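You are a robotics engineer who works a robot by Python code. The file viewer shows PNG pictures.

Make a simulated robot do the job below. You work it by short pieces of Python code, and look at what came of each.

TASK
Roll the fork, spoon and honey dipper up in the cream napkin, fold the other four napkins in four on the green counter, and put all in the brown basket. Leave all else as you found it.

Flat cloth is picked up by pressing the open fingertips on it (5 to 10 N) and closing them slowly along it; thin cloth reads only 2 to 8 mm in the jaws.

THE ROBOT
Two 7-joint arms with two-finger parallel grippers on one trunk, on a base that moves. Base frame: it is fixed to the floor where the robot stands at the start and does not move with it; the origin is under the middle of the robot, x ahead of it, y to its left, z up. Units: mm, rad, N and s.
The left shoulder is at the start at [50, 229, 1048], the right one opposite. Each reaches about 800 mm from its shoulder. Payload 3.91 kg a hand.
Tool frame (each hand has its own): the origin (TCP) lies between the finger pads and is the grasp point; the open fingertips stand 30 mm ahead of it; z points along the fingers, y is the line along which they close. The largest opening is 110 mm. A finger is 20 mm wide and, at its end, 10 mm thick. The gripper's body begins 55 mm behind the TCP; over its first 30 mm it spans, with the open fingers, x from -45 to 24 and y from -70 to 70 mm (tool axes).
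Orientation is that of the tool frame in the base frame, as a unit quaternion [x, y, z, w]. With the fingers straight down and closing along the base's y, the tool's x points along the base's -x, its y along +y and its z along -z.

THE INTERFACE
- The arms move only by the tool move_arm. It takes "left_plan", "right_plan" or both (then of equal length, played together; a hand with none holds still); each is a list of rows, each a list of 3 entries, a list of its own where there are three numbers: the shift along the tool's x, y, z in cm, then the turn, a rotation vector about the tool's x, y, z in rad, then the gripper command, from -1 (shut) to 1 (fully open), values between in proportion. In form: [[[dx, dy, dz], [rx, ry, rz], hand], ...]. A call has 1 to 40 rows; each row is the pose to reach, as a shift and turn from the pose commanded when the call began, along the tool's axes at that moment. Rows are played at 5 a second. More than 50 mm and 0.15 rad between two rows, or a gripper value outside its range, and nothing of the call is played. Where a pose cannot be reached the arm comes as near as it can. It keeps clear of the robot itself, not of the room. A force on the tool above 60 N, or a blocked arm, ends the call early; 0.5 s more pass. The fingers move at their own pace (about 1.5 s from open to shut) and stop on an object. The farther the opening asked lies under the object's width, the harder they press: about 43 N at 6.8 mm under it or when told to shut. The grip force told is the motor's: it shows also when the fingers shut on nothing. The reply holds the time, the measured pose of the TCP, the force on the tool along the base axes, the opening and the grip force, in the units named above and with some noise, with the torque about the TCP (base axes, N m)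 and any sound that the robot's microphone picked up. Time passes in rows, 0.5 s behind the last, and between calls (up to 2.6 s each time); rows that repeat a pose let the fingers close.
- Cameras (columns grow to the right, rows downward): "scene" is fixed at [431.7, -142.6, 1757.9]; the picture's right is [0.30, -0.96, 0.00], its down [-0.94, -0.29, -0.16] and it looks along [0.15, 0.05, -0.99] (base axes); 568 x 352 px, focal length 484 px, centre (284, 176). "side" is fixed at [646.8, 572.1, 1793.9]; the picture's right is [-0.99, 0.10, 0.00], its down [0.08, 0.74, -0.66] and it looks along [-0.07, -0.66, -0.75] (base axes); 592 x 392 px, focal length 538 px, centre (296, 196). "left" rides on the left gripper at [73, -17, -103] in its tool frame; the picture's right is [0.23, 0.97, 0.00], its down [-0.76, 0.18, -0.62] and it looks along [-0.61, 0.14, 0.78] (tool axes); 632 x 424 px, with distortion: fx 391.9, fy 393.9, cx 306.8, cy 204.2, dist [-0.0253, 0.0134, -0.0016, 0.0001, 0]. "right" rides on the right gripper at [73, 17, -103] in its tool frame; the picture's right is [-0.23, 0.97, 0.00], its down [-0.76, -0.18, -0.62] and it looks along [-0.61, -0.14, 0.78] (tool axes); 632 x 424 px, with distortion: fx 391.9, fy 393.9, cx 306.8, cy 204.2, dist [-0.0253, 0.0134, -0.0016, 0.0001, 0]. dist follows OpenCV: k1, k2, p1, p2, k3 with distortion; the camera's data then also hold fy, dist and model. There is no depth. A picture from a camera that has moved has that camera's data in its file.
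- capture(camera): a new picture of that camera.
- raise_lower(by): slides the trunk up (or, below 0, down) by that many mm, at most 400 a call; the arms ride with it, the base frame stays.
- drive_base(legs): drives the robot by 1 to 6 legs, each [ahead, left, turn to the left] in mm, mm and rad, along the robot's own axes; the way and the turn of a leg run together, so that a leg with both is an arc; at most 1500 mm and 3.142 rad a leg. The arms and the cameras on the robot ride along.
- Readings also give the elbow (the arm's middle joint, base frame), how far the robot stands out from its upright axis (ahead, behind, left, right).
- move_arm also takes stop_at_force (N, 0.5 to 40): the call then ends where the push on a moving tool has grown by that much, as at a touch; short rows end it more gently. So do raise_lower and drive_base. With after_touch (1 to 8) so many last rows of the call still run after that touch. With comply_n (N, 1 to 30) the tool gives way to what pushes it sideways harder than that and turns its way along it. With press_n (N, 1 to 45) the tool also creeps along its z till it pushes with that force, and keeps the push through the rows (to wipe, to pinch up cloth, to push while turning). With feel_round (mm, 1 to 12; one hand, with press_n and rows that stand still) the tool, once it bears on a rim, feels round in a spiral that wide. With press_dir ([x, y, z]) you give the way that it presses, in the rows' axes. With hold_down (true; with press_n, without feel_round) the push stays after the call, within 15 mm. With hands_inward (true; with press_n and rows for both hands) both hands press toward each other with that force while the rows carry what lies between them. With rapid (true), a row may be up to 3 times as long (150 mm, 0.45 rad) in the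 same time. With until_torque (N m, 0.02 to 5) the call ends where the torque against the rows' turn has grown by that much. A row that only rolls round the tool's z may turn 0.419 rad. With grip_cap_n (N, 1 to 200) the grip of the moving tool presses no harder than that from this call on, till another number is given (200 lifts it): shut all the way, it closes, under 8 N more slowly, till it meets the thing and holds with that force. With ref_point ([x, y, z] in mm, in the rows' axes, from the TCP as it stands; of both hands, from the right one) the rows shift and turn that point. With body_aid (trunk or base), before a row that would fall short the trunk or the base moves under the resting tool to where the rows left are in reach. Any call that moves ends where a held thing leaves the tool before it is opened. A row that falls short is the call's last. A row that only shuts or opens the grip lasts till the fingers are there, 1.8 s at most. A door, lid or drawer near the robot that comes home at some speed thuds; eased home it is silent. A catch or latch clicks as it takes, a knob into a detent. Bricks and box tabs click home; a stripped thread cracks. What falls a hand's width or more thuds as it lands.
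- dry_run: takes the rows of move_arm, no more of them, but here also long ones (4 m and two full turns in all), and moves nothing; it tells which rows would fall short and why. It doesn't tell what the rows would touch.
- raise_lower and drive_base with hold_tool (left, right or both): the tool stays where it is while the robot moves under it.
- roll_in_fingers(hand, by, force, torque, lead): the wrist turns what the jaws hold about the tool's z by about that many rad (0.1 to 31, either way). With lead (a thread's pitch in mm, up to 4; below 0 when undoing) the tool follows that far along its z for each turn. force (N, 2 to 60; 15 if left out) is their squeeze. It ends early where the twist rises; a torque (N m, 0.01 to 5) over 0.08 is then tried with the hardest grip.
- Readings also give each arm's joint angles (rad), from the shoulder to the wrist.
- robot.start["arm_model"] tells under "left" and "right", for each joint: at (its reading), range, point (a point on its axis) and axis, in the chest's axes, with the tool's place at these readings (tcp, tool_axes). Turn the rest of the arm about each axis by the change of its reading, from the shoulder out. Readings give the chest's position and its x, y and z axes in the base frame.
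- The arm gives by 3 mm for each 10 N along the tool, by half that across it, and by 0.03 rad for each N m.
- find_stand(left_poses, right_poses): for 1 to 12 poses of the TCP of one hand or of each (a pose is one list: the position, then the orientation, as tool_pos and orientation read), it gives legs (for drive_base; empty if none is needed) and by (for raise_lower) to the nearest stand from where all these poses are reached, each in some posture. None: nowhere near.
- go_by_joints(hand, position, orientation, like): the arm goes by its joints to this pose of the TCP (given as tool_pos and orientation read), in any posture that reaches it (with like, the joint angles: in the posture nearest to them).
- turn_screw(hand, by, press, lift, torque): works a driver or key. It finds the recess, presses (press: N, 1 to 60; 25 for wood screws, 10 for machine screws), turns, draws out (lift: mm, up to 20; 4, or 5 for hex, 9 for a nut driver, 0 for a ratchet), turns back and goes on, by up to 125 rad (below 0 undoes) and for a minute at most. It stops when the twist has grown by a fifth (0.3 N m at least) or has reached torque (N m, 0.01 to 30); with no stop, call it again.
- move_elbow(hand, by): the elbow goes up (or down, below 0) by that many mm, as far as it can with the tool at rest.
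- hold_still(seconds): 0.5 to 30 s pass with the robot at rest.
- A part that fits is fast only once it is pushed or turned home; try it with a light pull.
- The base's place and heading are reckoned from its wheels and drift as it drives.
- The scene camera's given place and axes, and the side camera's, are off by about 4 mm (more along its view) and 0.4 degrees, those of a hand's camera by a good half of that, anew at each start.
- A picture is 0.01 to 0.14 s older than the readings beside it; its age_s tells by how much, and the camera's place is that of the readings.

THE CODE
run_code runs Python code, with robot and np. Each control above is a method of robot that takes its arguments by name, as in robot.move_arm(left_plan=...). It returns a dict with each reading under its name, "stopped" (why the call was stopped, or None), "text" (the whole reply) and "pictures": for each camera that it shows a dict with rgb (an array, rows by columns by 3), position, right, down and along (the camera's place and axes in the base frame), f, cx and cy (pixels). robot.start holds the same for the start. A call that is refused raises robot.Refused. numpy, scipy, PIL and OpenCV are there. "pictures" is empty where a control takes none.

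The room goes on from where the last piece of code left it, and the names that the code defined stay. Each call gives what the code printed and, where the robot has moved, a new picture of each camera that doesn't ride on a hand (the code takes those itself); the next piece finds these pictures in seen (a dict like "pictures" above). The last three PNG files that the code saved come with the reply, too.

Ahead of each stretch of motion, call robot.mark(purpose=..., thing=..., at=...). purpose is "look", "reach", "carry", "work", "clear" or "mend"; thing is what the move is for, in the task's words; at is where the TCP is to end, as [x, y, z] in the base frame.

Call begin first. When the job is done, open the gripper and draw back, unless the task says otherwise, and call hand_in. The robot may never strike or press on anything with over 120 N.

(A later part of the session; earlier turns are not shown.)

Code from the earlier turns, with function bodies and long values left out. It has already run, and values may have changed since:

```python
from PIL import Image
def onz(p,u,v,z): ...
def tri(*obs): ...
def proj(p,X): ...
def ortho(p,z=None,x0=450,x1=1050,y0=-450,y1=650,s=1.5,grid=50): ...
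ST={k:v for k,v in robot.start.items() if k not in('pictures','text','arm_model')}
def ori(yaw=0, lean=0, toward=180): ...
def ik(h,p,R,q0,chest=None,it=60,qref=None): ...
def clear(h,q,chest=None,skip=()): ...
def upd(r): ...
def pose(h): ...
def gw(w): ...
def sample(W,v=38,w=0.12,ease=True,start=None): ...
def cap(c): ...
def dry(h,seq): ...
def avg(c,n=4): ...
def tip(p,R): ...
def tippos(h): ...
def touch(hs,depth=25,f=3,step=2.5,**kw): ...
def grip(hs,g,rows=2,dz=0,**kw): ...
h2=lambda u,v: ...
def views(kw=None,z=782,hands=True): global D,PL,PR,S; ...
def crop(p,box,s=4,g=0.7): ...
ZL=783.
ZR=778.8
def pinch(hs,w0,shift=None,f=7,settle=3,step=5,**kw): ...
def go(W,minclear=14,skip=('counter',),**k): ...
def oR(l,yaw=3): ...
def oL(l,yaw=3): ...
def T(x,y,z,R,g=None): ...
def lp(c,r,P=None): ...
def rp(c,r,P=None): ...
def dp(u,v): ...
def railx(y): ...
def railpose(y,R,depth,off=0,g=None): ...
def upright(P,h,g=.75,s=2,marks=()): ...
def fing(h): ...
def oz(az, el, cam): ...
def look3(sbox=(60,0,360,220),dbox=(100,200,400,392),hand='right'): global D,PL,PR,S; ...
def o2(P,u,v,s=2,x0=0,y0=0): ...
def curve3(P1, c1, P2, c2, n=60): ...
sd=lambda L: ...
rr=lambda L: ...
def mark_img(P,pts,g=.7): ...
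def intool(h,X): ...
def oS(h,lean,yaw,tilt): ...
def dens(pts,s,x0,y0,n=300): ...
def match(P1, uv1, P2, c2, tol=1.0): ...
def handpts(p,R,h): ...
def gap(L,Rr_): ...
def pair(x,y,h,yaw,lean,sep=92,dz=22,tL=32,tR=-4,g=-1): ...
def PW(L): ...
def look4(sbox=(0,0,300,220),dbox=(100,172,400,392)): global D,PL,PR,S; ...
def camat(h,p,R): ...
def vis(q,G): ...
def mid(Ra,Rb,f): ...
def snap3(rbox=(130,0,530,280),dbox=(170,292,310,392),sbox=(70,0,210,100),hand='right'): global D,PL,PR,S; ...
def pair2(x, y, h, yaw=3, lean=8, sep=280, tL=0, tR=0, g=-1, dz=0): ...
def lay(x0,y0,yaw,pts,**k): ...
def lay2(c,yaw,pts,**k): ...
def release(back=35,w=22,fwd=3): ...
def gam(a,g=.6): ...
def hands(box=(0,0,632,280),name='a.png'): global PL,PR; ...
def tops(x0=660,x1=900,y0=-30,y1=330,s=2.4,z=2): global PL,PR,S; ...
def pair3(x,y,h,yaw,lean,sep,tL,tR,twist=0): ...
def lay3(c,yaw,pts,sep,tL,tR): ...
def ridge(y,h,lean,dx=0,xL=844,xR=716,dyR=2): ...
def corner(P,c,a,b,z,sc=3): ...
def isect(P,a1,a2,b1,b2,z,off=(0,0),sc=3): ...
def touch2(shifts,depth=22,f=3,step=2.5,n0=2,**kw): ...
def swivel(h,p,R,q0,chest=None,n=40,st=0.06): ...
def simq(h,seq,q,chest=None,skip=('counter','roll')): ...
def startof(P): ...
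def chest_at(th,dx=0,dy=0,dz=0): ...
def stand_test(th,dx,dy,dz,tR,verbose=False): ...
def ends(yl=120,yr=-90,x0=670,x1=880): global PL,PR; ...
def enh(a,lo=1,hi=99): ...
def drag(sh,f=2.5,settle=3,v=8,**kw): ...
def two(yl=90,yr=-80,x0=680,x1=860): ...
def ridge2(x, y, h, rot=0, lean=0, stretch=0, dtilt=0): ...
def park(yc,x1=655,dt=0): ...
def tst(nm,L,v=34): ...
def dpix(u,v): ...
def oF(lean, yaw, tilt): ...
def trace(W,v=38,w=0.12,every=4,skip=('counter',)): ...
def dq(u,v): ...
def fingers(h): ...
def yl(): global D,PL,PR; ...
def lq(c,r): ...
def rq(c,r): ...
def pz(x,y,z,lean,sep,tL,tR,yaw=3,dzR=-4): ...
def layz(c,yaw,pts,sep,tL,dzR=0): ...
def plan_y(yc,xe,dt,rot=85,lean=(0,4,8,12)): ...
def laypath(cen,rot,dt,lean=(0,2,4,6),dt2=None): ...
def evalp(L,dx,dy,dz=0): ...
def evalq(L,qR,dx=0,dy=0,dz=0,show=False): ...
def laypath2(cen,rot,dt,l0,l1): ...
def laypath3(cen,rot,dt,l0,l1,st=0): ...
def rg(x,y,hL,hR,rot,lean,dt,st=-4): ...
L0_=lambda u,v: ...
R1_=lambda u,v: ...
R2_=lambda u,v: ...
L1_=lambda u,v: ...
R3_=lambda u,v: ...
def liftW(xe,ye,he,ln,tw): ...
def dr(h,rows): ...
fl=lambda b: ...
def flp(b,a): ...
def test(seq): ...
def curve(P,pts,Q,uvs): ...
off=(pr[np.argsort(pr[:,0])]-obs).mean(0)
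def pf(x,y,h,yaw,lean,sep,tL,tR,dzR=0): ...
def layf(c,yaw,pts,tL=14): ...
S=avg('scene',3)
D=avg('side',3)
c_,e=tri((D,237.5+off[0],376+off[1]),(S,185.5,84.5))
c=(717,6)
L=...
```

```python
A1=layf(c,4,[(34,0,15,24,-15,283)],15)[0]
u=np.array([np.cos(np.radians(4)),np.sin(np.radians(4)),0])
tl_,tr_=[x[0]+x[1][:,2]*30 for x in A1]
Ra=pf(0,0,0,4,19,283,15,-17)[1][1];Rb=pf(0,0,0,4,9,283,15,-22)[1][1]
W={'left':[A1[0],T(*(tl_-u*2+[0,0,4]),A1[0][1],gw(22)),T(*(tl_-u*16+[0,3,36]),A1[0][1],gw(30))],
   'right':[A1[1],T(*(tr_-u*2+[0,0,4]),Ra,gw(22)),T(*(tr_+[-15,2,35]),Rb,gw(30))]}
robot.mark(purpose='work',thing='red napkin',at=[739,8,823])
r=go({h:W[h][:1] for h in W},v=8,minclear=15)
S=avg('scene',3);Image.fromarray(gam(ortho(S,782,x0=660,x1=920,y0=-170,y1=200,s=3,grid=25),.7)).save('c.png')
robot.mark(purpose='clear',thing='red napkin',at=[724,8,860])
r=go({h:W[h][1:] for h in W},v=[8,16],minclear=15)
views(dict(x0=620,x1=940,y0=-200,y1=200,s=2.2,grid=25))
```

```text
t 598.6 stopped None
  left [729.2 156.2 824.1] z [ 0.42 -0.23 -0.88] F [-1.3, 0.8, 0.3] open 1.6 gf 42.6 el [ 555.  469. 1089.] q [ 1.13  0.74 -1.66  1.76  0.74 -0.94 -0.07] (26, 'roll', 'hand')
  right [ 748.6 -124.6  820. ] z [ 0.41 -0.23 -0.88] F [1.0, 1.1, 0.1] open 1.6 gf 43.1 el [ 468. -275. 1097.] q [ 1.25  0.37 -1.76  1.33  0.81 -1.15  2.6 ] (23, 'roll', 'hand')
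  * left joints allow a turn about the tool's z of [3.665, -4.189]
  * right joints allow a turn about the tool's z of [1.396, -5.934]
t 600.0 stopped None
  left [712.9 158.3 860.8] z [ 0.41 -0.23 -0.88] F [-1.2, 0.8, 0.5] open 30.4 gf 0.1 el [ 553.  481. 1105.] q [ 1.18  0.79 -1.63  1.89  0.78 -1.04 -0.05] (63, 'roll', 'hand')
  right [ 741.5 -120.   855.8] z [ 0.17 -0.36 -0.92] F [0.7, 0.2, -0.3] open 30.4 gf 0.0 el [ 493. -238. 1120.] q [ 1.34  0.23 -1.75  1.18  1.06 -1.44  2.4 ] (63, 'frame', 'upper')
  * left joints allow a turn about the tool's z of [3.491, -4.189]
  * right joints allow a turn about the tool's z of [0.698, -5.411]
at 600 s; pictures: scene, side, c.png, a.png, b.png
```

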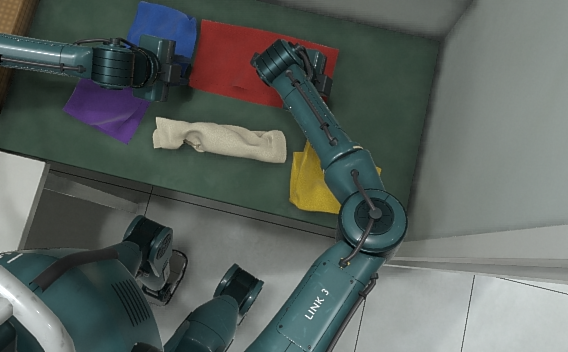

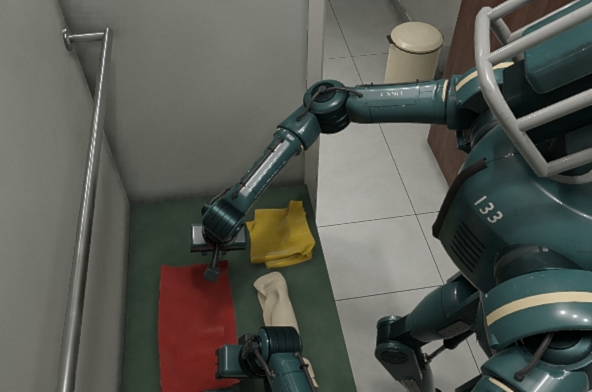

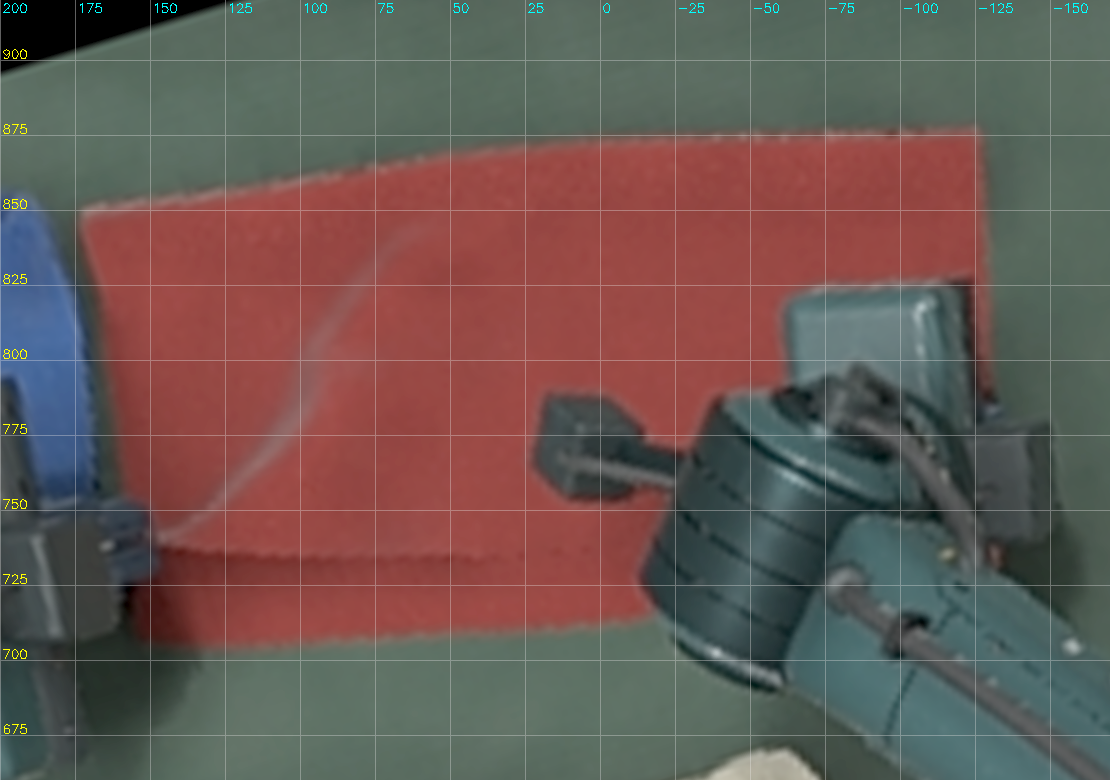

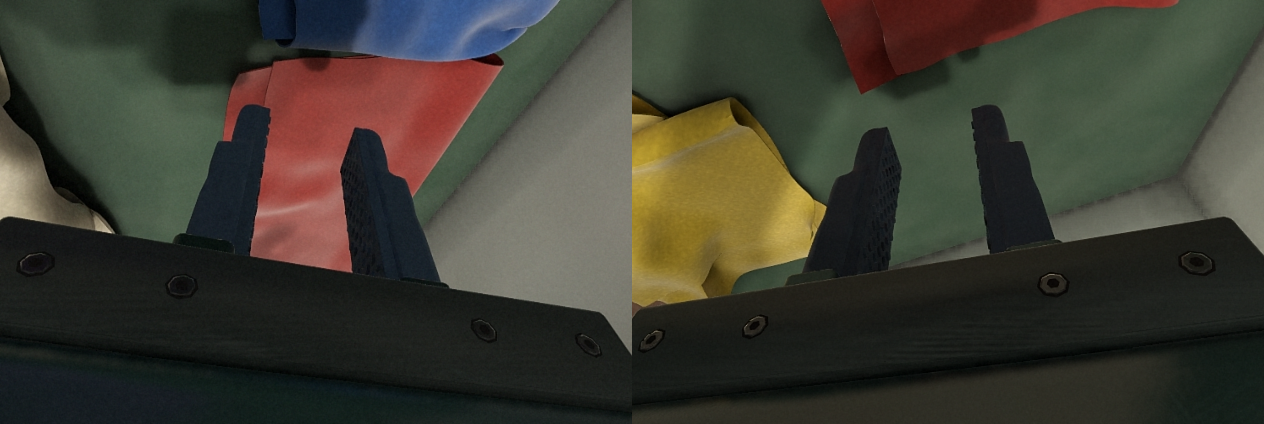

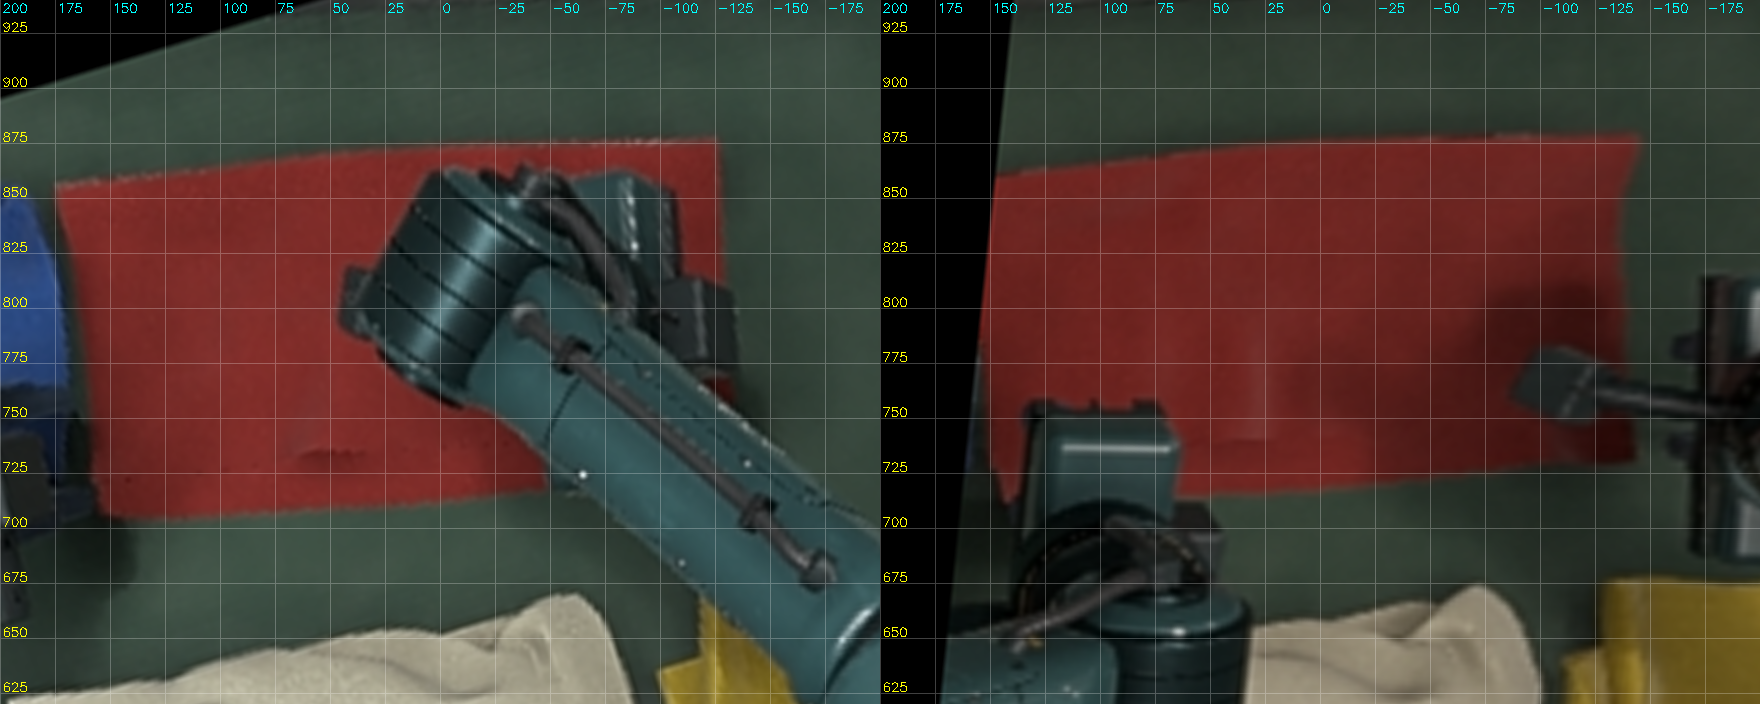

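```python
for tl,tr in ((-16,16),(-18,16),(-18,19),(-20,21)):
    a=T(858,19,ZL+2,oS('left',0,-85,tl),gw(48));b=T(738,6,ZR+2,oS('right',0,-85,tr),gw(48))
    q,e=ik('left',a[0],a[1],np.array([1.27,-0.1,-1.83,0.6,1.49,-1.1,-2.2]));print(tl,tr,gap(a,b),round(e),q.round(2),clear('left',q,skip=('counter',)))
RLp=oS('left',0,-85,-19);RRp=oS('right',0,-85,19)
W={'left':[T(815,125,ZL+72,mid(pose('left')[1],RLp,.5),gw(40)),T(858,19,ZL+45,RLp,gw(48))],
   'right':[T(738,-75,ZR+66,ori(-42,17,135),gw(40)),T(737,6,ZR+45,RRp,gw(48))]}
trace(W,every=4)
```

```text
-16 16 27.3 5 [ 1.24 -0.27 -1.85  0.14  1.5  -1.03 -2.33] (24, 'back', 'hand')
-18 16 17.1 0 [ 1.25 -0.22 -1.85  0.25  1.43 -1.01 -2.24] (26, 'back', 'hand')
-18 19 28.0 0 [ 1.25 -0.22 -1.85  0.25  1.43 -1.01 -2.24] (26, 'back', 'hand')
-20 21 27.7 0 [ 1.27 -0.16 -1.89  0.41  1.38 -0.99 -2.12] (31, 'back', 'hand')
    left 3 0 [ 1.33  0.67 -1.69  1.64  1.05 -1.02 -0.63] [ 580.  446. 1132.] (89, 'roll', 'hand')
    left 7 0 [ 1.41  0.48 -1.75  1.35  1.21 -1.06 -1.21] [ 602.  388. 1145.] (62, 'back', 'hand')
    left 11 0 [ 1.4   0.17 -1.79  0.95  1.29 -1.1  -1.73] [ 607.  294. 1138.] (31, 'back', 'hand')
    left 14 0 [ 1.35 -0.07 -1.8   0.59  1.32 -1.1  -2.06] [ 588.  221. 1124.] (29, 'back', 'hand')
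  worst (28, 'back', 'hand', 12)
    right 3 0 [ 1.38  0.25 -1.76  1.27  1.11 -1.39  2.05] [ 493. -245. 1133.] (56, 'frame', 'upper')
    right 7 0 [ 1.4   0.24 -1.78  1.32  1.16 -1.31  1.63] [ 496. -242. 1139.] (59, 'frame', 'upper')
    right 11 0 [ 1.39  0.23 -1.81  1.38  1.13 -1.15  1.27] [ 497. -238. 1136.] (63, 'part', 'upper')
    right 14 0 [ 1.38  0.2  -1.83  1.36  1.14 -1.06  1.05] [ 499. -230. 1130.] (71, 'frame', 'upper')
  worst (56, 'frame', 'upper', 3)
every row is in reach
gap 12.1
at 600 s; pictures: scene, side
```

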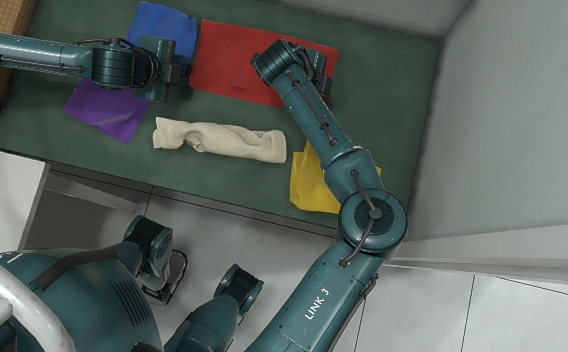

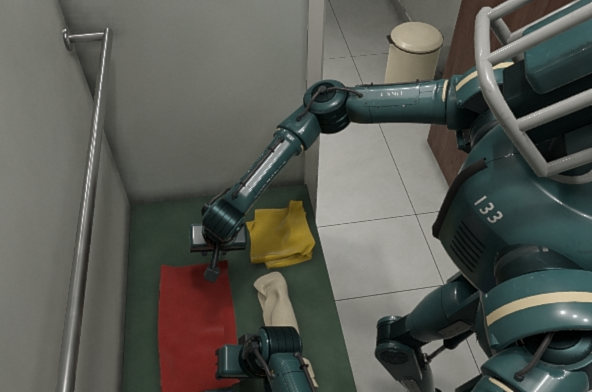

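```python
RRp=oS('right',0,-85,20)
W={'left':[T(800,150,ZL+72,mid(pose('left')[1],RLp,.5),gw(38)),T(845,85,ZL+62,mid(pose('left')[1],RLp,.85),gw(44)),T(858,19,ZL+45,RLp,gw(48))],
   'right':[T(735,-100,ZR+62,ori(-38,18,140),gw(38)),T(730,-50,ZR+58,ori(-4,19,172),gw(44)),T(737,6,ZR+45,RRp,gw(48))]}
S_=sample(W);g_=min(gap(a,b) for a,b in zip(S_['left'],S_['right']));print(g_)
if g_>22:
    robot.mark(purpose='reach',thing='red napkin',at=[790,12,812])
    r=go(W,minclear=18);tops(680,920,-160,190,2.6)
```

```text
27.4
t 603.8 stopped None
  left [847.8  18.3 855.6] z [ 0.32  0.03 -0.95] F [-1.0, 0.4, 0.2] open 47.1 gf 0.2 el [ 588.  221. 1121.] q [ 1.34 -0.07 -1.77  0.59  1.3  -1.11 -2.07] (28, 'back', 'hand')
  right [726.7   5.3 852.3] z [ 0.34  0.03 -0.94] F [0.8, 1.3, 1.0] open 48.4 gf 0.1 el [ 498. -231. 1131.] q [ 1.38  0.21 -1.84  1.38  1.12 -1.05  1.07] (69, 'part', 'upper')
  * left joints allow a turn about the tool's z of [0.873, -5.061]
  * right joints allow a turn about the tool's z of [2.269, -2.967]
at 604 s; pictures: scene, side, a.png, b.png
```

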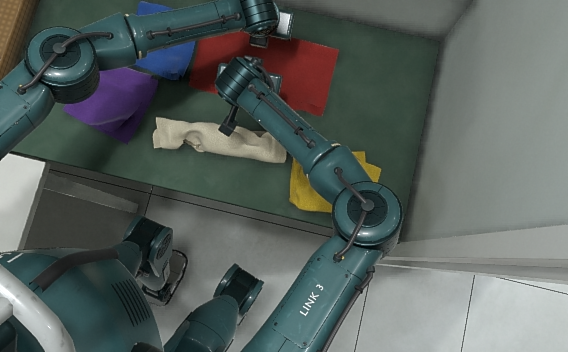

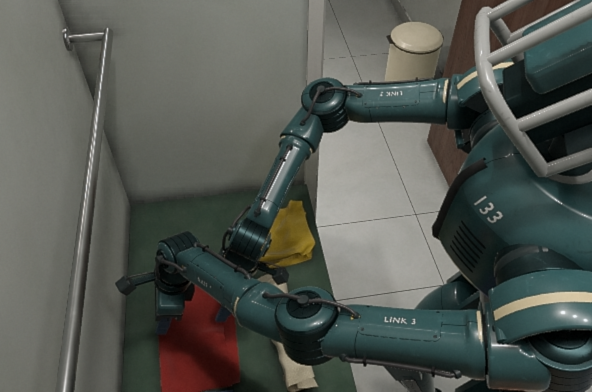

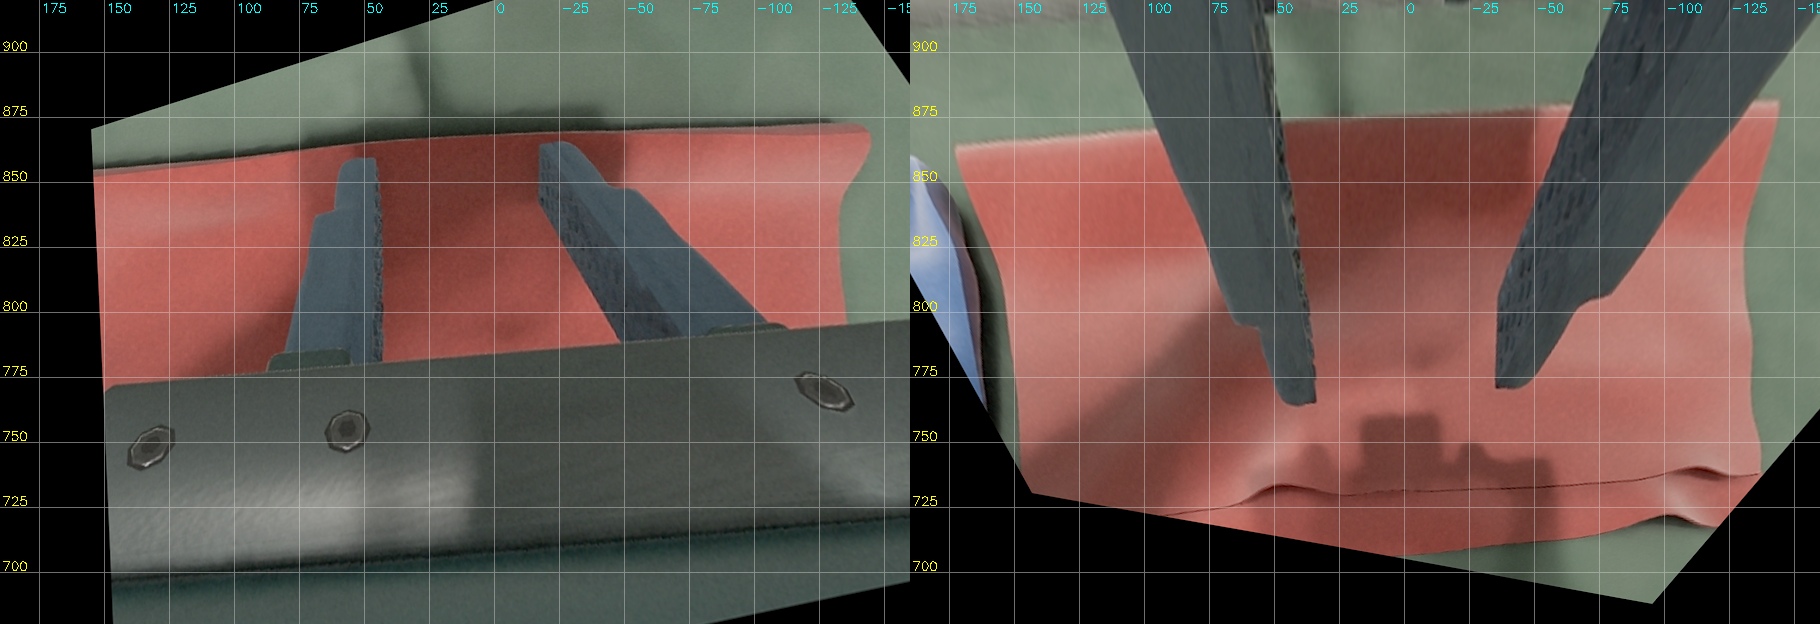

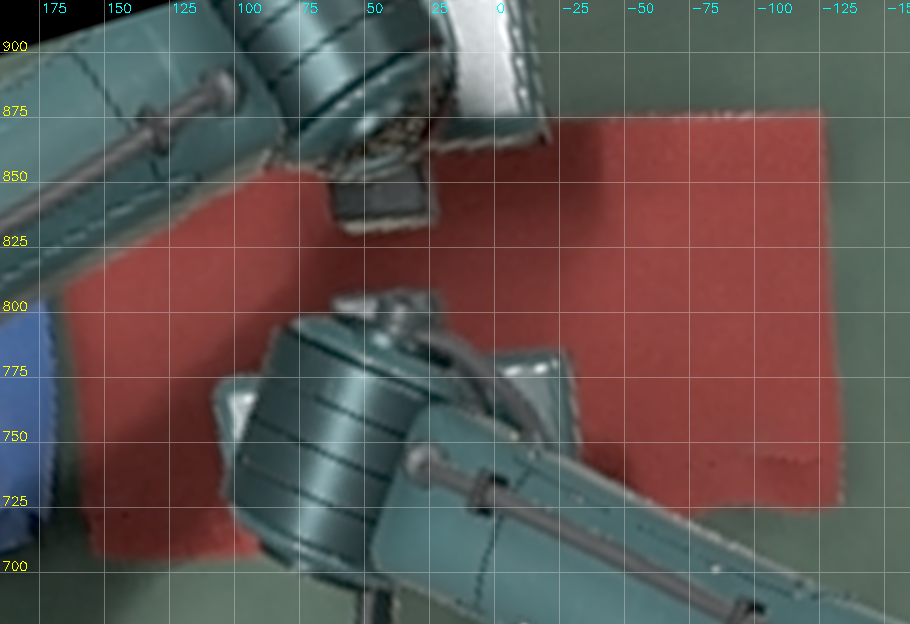

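```python
robot.mark(purpose='reach',thing='red napkin',at=[784,11,810])
r=go({'left':[T(855,17,ZL+16,RLp,gw(48))],'right':[T(733,6.5,ZR+16,RRp,gw(48))]},v=20,minclear=15)
r=touch2({'left':[0,0],'right':[0,0]},depth=20)
tops(680,900,-100,120,3.6)
```

```text
t 604.7 stopped None
  left [846.1  16.  828.1] z [ 0.33  0.03 -0.94] F [-1.0, 0.4, 0.1] open 47.1 gf 0.1 el [ 577.  205. 1104.] q [ 1.28 -0.13 -1.77  0.47  1.28 -1.05 -2.09] (31, 'back', 'hand')
  right [723.3   5.4 822.7] z [ 0.34  0.03 -0.94] F [0.8, 1.3, 0.8] open 48.4 gf 0.2 el [ 495. -226. 1114.] q [ 1.32  0.19 -1.86  1.34  1.07 -1.01  1.08] (54, 'roll', 'hand')
  * left joints allow a turn about the tool's z of [0.873, -5.061]
  * right joints allow a turn about the tool's z of [2.443, -2.793]
t 606.6 stopped stopped in row 7 (left hand): the force on the tool changed by as much as was asked; the commanded pose now lies on the row's line, as far along as the tool got
  left [846.4  16.1 815.7] z [ 0.33  0.03 -0.94] F [-1.1, 0.1, 1.0] open 47.1 gf 0.0 el [ 569.  195. 1096.] q [ 1.25 -0.17 -1.76  0.39  1.28 -1.03 -2.14] (32, 'back', 'hand')
  right [722.9   5.1 809.4] z [ 0.34  0.03 -0.94] F [1.0, 0.8, 1.8] open 48.4 gf 0.0 el [ 494. -223. 1105.] q [ 1.3   0.18 -1.86  1.31  1.05 -0.99  1.08] (41, 'roll', 'hand')
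  * left joints allow a turn about the tool's z of [0.873, -5.061]
  * right joints allow a turn about the tool's z of [2.443, -2.793]
  * stopped in row 7 (left hand) the force on the tool changed by as much as was asked; the commanded pose now lies on the row's line, as far along as the tool got
  tips [array([856.2,  17. , 787.4]), array([733.2,   6. , 781.2])]
at 607 s; pictures: scene, side, a.png, b.png
```

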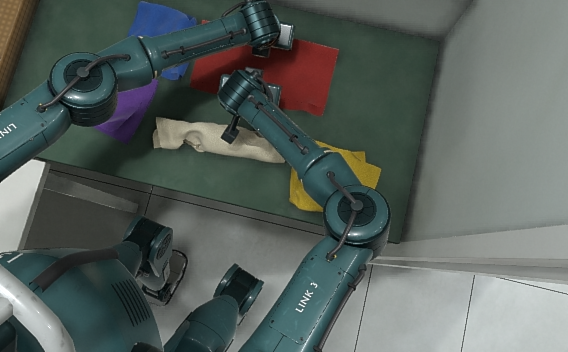

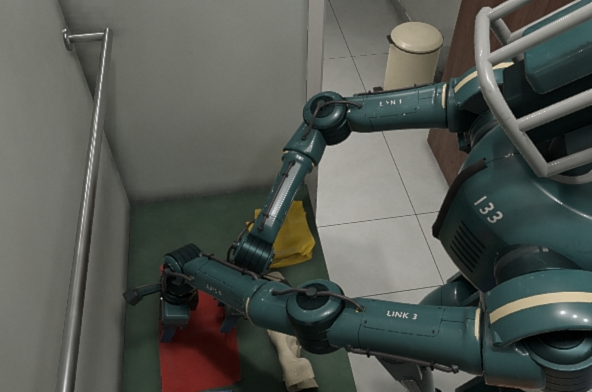

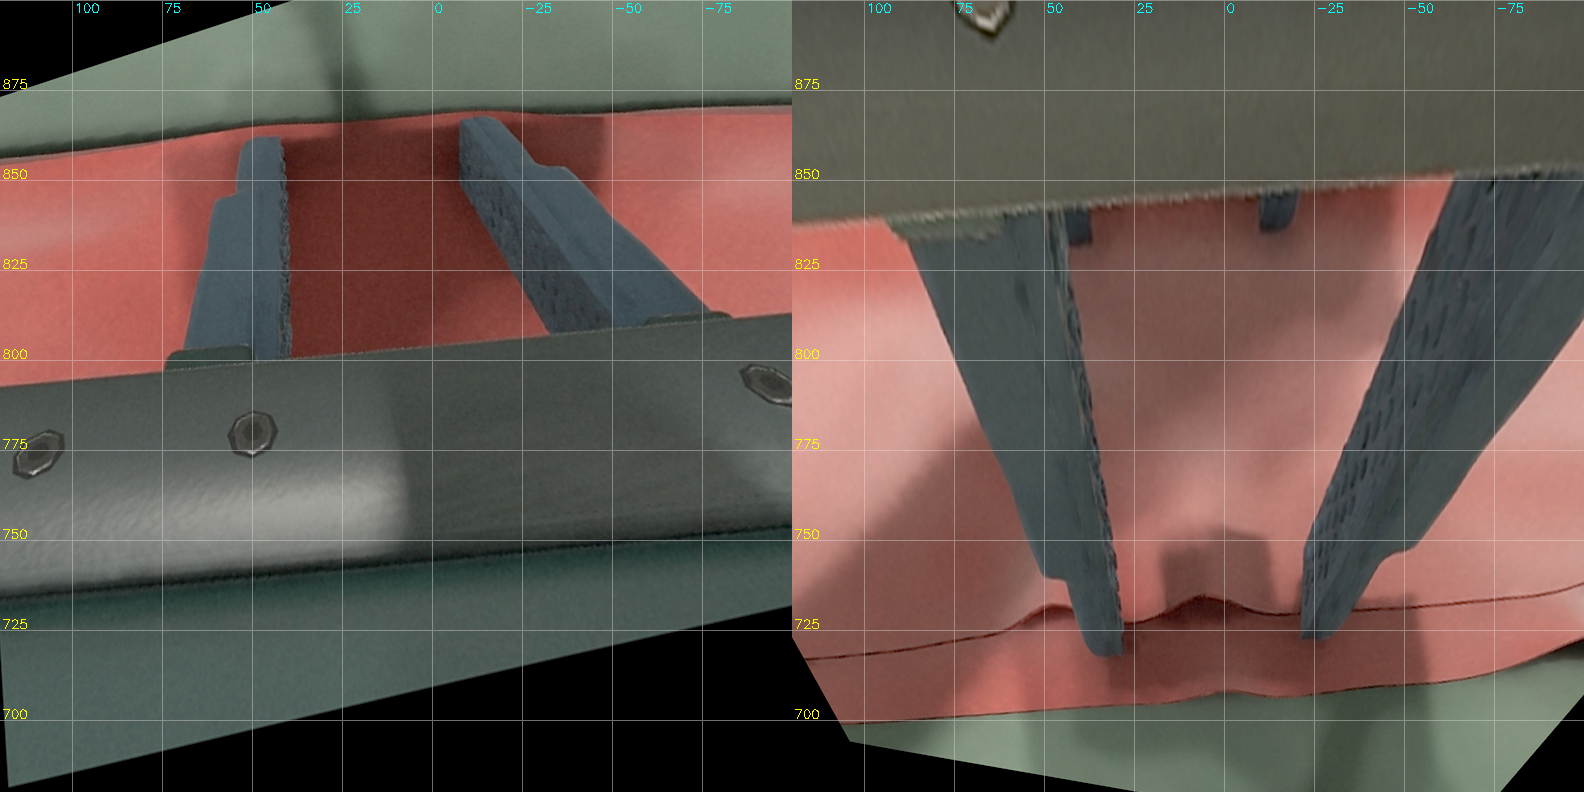

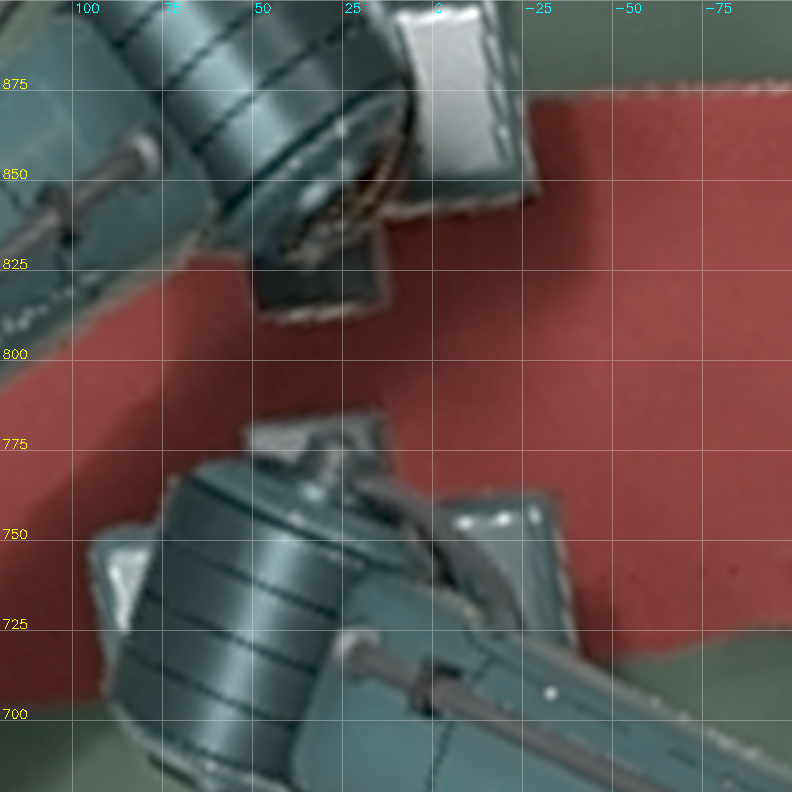

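```python
robot.mark(purpose='work',thing='red napkin',at=[784,11,812])
r=pinch(['left','right'],48,step=4)
hands()
```

```text
t 615.4 stopped None
  left [847.5  15.  816.1] z [ 0.33  0.03 -0.94] F [-1.3, -1.1, 8.6] open 2.5 gf 8.8 el [ 565.  187. 1094.] q [ 1.24 -0.19 -1.74  0.33  1.28 -1.02 -2.18] (30, 'back', 'hand')
  right [724.9   5.3 809.1] z [ 0.35  0.03 -0.94] F [2.1, 0.6, 6.4] open 3.4 gf 6.9 el [ 494. -222. 1103.] q [ 1.29  0.18 -1.85  1.3   1.03 -0.99  1.08] (40, 'roll', 'hand')
  * left_mean force [-1.03, -0.73, 6.76]
  * right_mean force [0.81, 0.64, 7.37]
  * left joints allow a turn about the tool's z of [0.873, -5.236]
  * right joints allow a turn about the tool's z of [2.443, -2.793]
  tips [array([857.4,  15.9, 787.8]), array([735.4,   6.1, 781. ])]
at 615 s; pictures: scene, side, a.png
```

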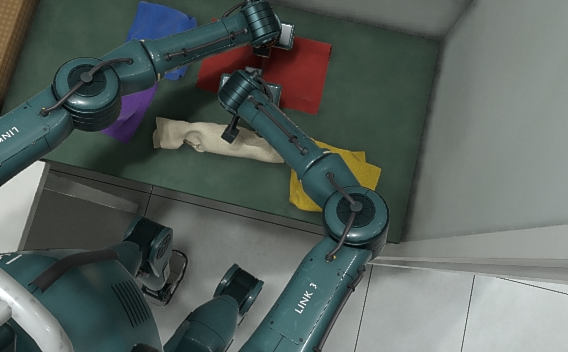

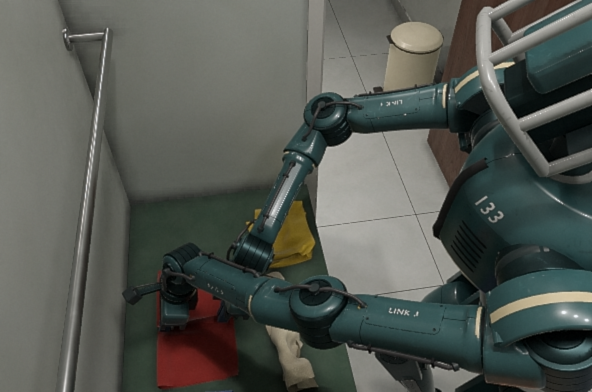

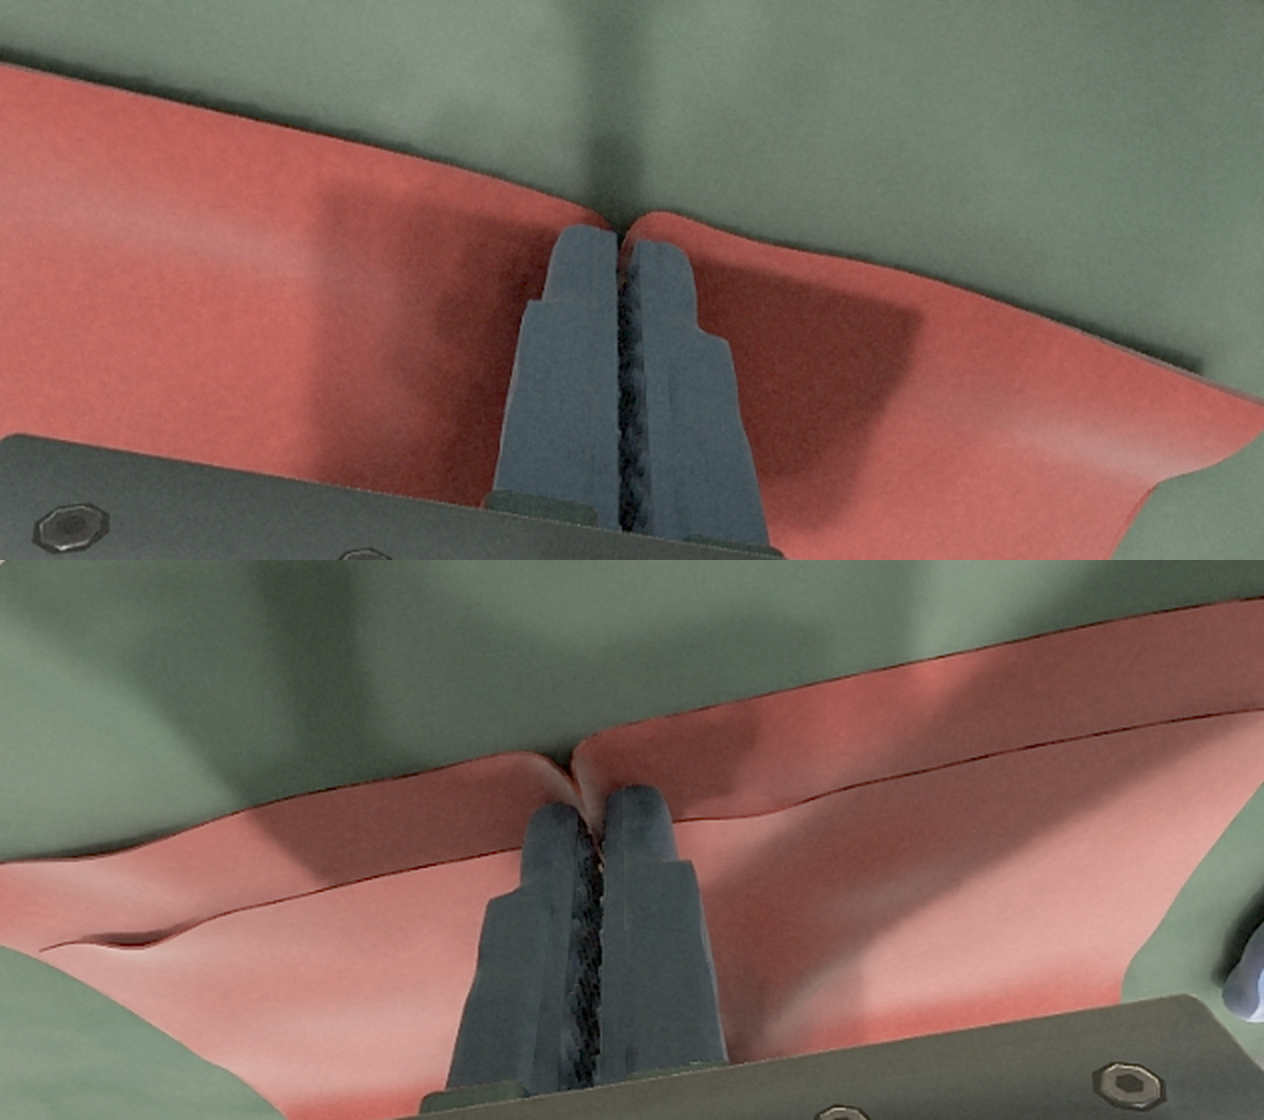

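```python
tl0,tr0=tippos('left'),tippos('right');RLm,RRm=pose('left')[1],pose('right')[1]
r=upd(robot.hold_still(seconds=0.5));print(ST['left_opening'],ST['left_grip_force'],ST['right_opening'],ST['right_grip_force'])
if min(ST['left_grip_force'],ST['right_grip_force'])>30:
    robot.mark(purpose='work',thing='red napkin',at=[780,11,978])
    r=go(PW([ridge2(795,11,35),ridge2(790,11,105,0,0,0,-2),ridge2(786,11,165,0,0,0,-3)]),v=24,minclear=18)
    r=upd(robot.hold_still(seconds=0.6))
    PL=cap('left');PR=cap('right');S=avg('scene',2);D=avg('side',2)
    Image.fromarray(np.concatenate([gam(PL['rgb']),gam(PR['rgb'])],1)).save('a.png')
    Image.fromarray(crop(D,(100,170,320,392),4,.7)).save('b.png')
```

```text
2.5 8.8 3.4 6.9
at 616 s; pictures: scene, side
```

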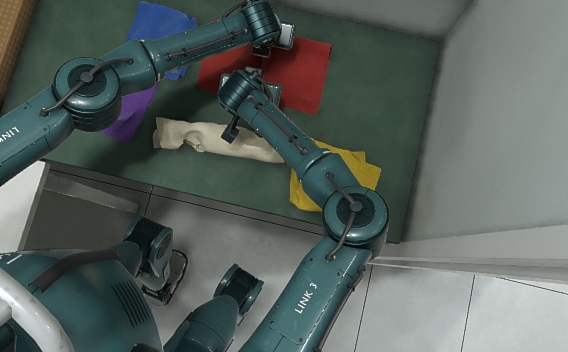

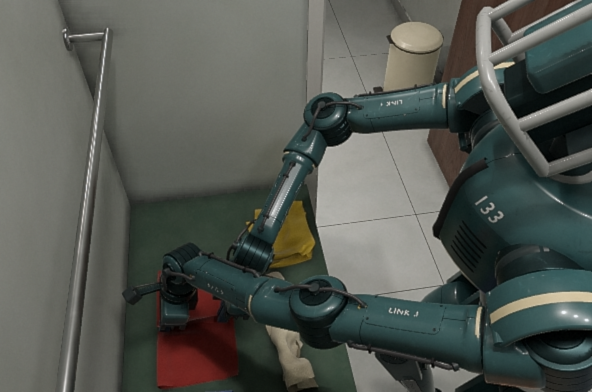

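```python
print(r['text'][:900])
r=grip(['left','right'],-1,rows=3)
```

```text
clock: 615.9
left_tool_pos: [847.5, 14.9, 816.1]
left_orientation: [0.985, 0.044, 0.167, -0.007]
left_force: [-1.4, -1.1, 8.3]
left_mean force: [-1.28, -0.95, 8.5]
left_ft_torque: [-0.11, -0.13, -0.01]
left_opening: 2.5
left_grip_force: 8.8
left_joint angles: [1.243, -0.194, -1.745, 0.328, 1.276, -1.021, -2.176]
left_elbow: [565.1, 187.1, 1095.0]
right_tool_pos: [724.9, 5.3, 809.1]
right_orientation: [-0.041, 0.983, 0.006, 0.178]
right_force: [1.8, 0.3, 6.7]
right_mean force: [1.81, 0.28, 6.7]
right_ft_torque: [-0.19, 0.14, -0.08]
right_opening: 3.4
right_grip_force: 6.9
right_joint angles: [1.286, 0.178, -1.852, 1.3, 1.035, -0.993, 1.077]
right_elbow: [494.1, -222.1, 1102.8]
trunk travel left (down, up): [-415.0, 88.0]
robot x, y, heading: [208.4, 102.1, -0.201]
stands out: [700.0, 300.0, 300.0, 330.0]
chest position: [207.2, 106.1, 1194.8]
chest axes: [[0.9802, -0.1981, 0.0013], [0.198
t 616.6 stopped None
  left [847.5  14.9 816.1] z [ 0.33  0.03 -0.94] F [-1.3, -0.9, 8.4] open 2.5 gf 8.7 el [ 565.  187. 1095.] q [ 1.24 -0.19 -1.74  0.33  1.28 -1.02 -2.18] (30, 'back', 'hand')
  right [724.9   5.3 809.1] z [ 0.35  0.03 -0.94] F [1.9, 0.3, 6.7] open 3.4 gf 6.4 el [ 494. -222. 1103.] q [ 1.29  0.18 -1.85  1.3   1.03 -0.99  1.08] (41, 'roll', 'hand')
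  * left_mean force [-1.26, -0.98, 8.38]
  * right_mean force [1.79, 0.21, 6.65]
  * left joints allow a turn about the tool's z of [0.873, -5.236]
  * right joints allow a turn about the tool's z of [2.443, -2.793]
at 617 s; pictures: scene, side
```

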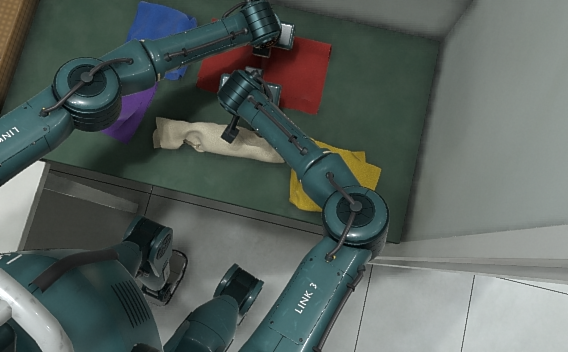

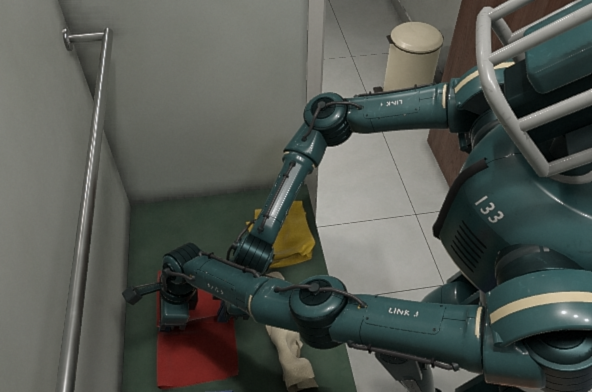

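```python
robot.mark(purpose='work',thing='red napkin',at=[780,11,978])
r=go(PW([ridge2(795,11,35),ridge2(790,11,105,0,0,0,-2),ridge2(786,11,165,0,0,0,-3)]),v=24,minclear=18)
r=upd(robot.hold_still(seconds=0.6))
PL=cap('left');PR=cap('right');S=avg('scene',2);D=avg('side',2)
Image.fromarray(np.concatenate([gam(PL['rgb']),gam(PR['rgb'])],1)).save('a.png')
Image.fromarray(crop(D,(100,170,320,392),4,.7)).save('b.png')
```

```text
t 618.9 stopped None
  left [838.6  17.  974.4] z [ 0.28  0.03 -0.96] F [-1.2, 0.3, 0.1] open 2.2 gf 8.6 el [ 605.  251. 1184.] q [ 1.54  0.04 -1.67  0.83  1.36 -1.35 -2.02] (33, 'back', 'hand')
  right [716.1   5.3 970.5] z [ 0.29  0.03 -0.96] F [1.2, 1.3, 0.7] open 3.1 gf 6.2 el [ 498. -250. 1189.] q [ 1.56  0.27 -1.69  1.52  1.31 -1.29  1.03] (51, 'frame', 'upper')
  * left joints allow a turn about the tool's z of [0.873, -5.061]
  * right joints allow a turn about the tool's z of [2.443, -2.793]
at 620 s; pictures: scene, side, a.png, b.png
```

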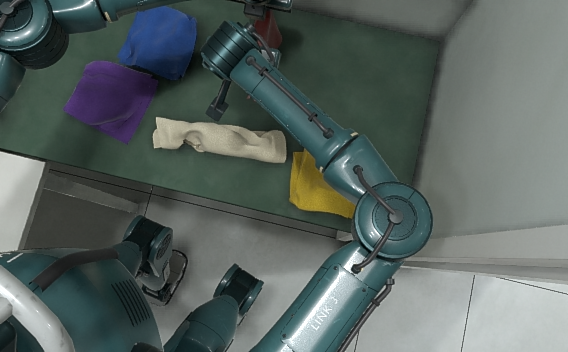

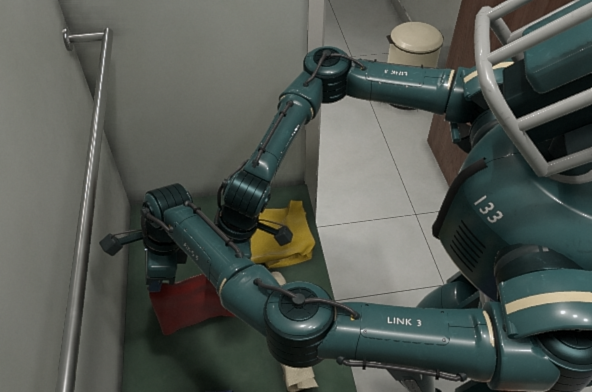

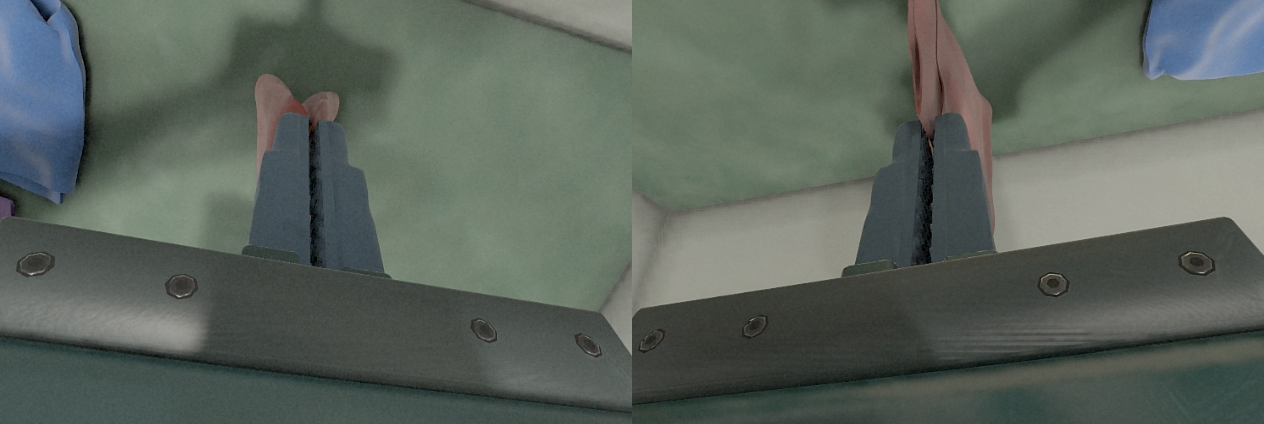

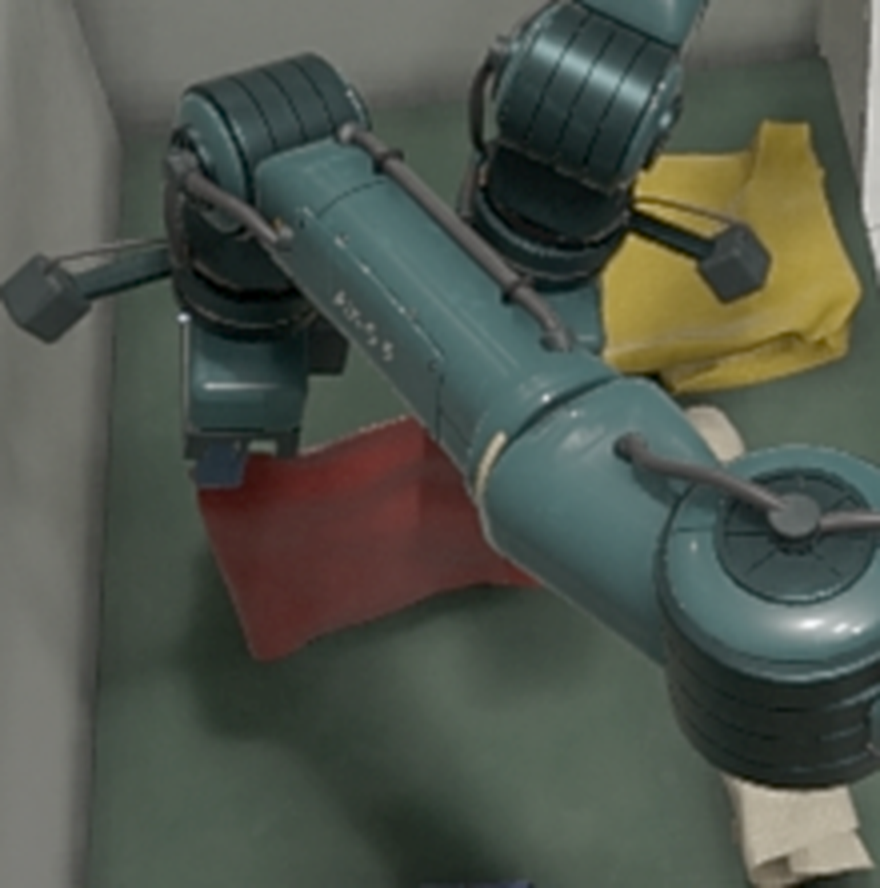

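```python
tl_=tippos('left');tr_=tippos('right');print(tl_.round(),tr_.round())
print('+y tube',tri((PL,266,76),(D,165.5+off[0],334.5+off[1])))
for z in (810,820): print(z,[onz(PL,*uv,z).round() for uv in ((257,85),(268,75),(283,85),(312,97),(328,92),(339,100))])
Image.fromarray(np.concatenate([crop(PL,(220,30,400,210),5,.5),crop(PR,(230,0,410,180),5,.5)],1)).save('c.png')
print(proj(PL,tl_-[0,0,130]),proj(PR,tr_-[0,0,130]))
```

```text
[847.  17. 945.] [725.   6. 942.]
+y tube (array([852.8,  41.3, 791.1]), [1.9, 1.9])
810 [array([845.,  45., 810.]), array([854.,  39., 810.]), array([851.,  27., 810.]), array([849.,   6., 810.]), array([855.,  -4., 810.]), array([853., -13., 810.])]
820 [array([846.,  44., 820.]), array([855.,  39., 820.]), array([852.,  28., 820.]), array([850.,   7., 820.]), array([856.,  -3., 820.]), array([853., -12., 820.])]
[[295.312512    96.01483548]] [[292.25901065 -24.45051426]]
at 620 s; pictures: c.png
```

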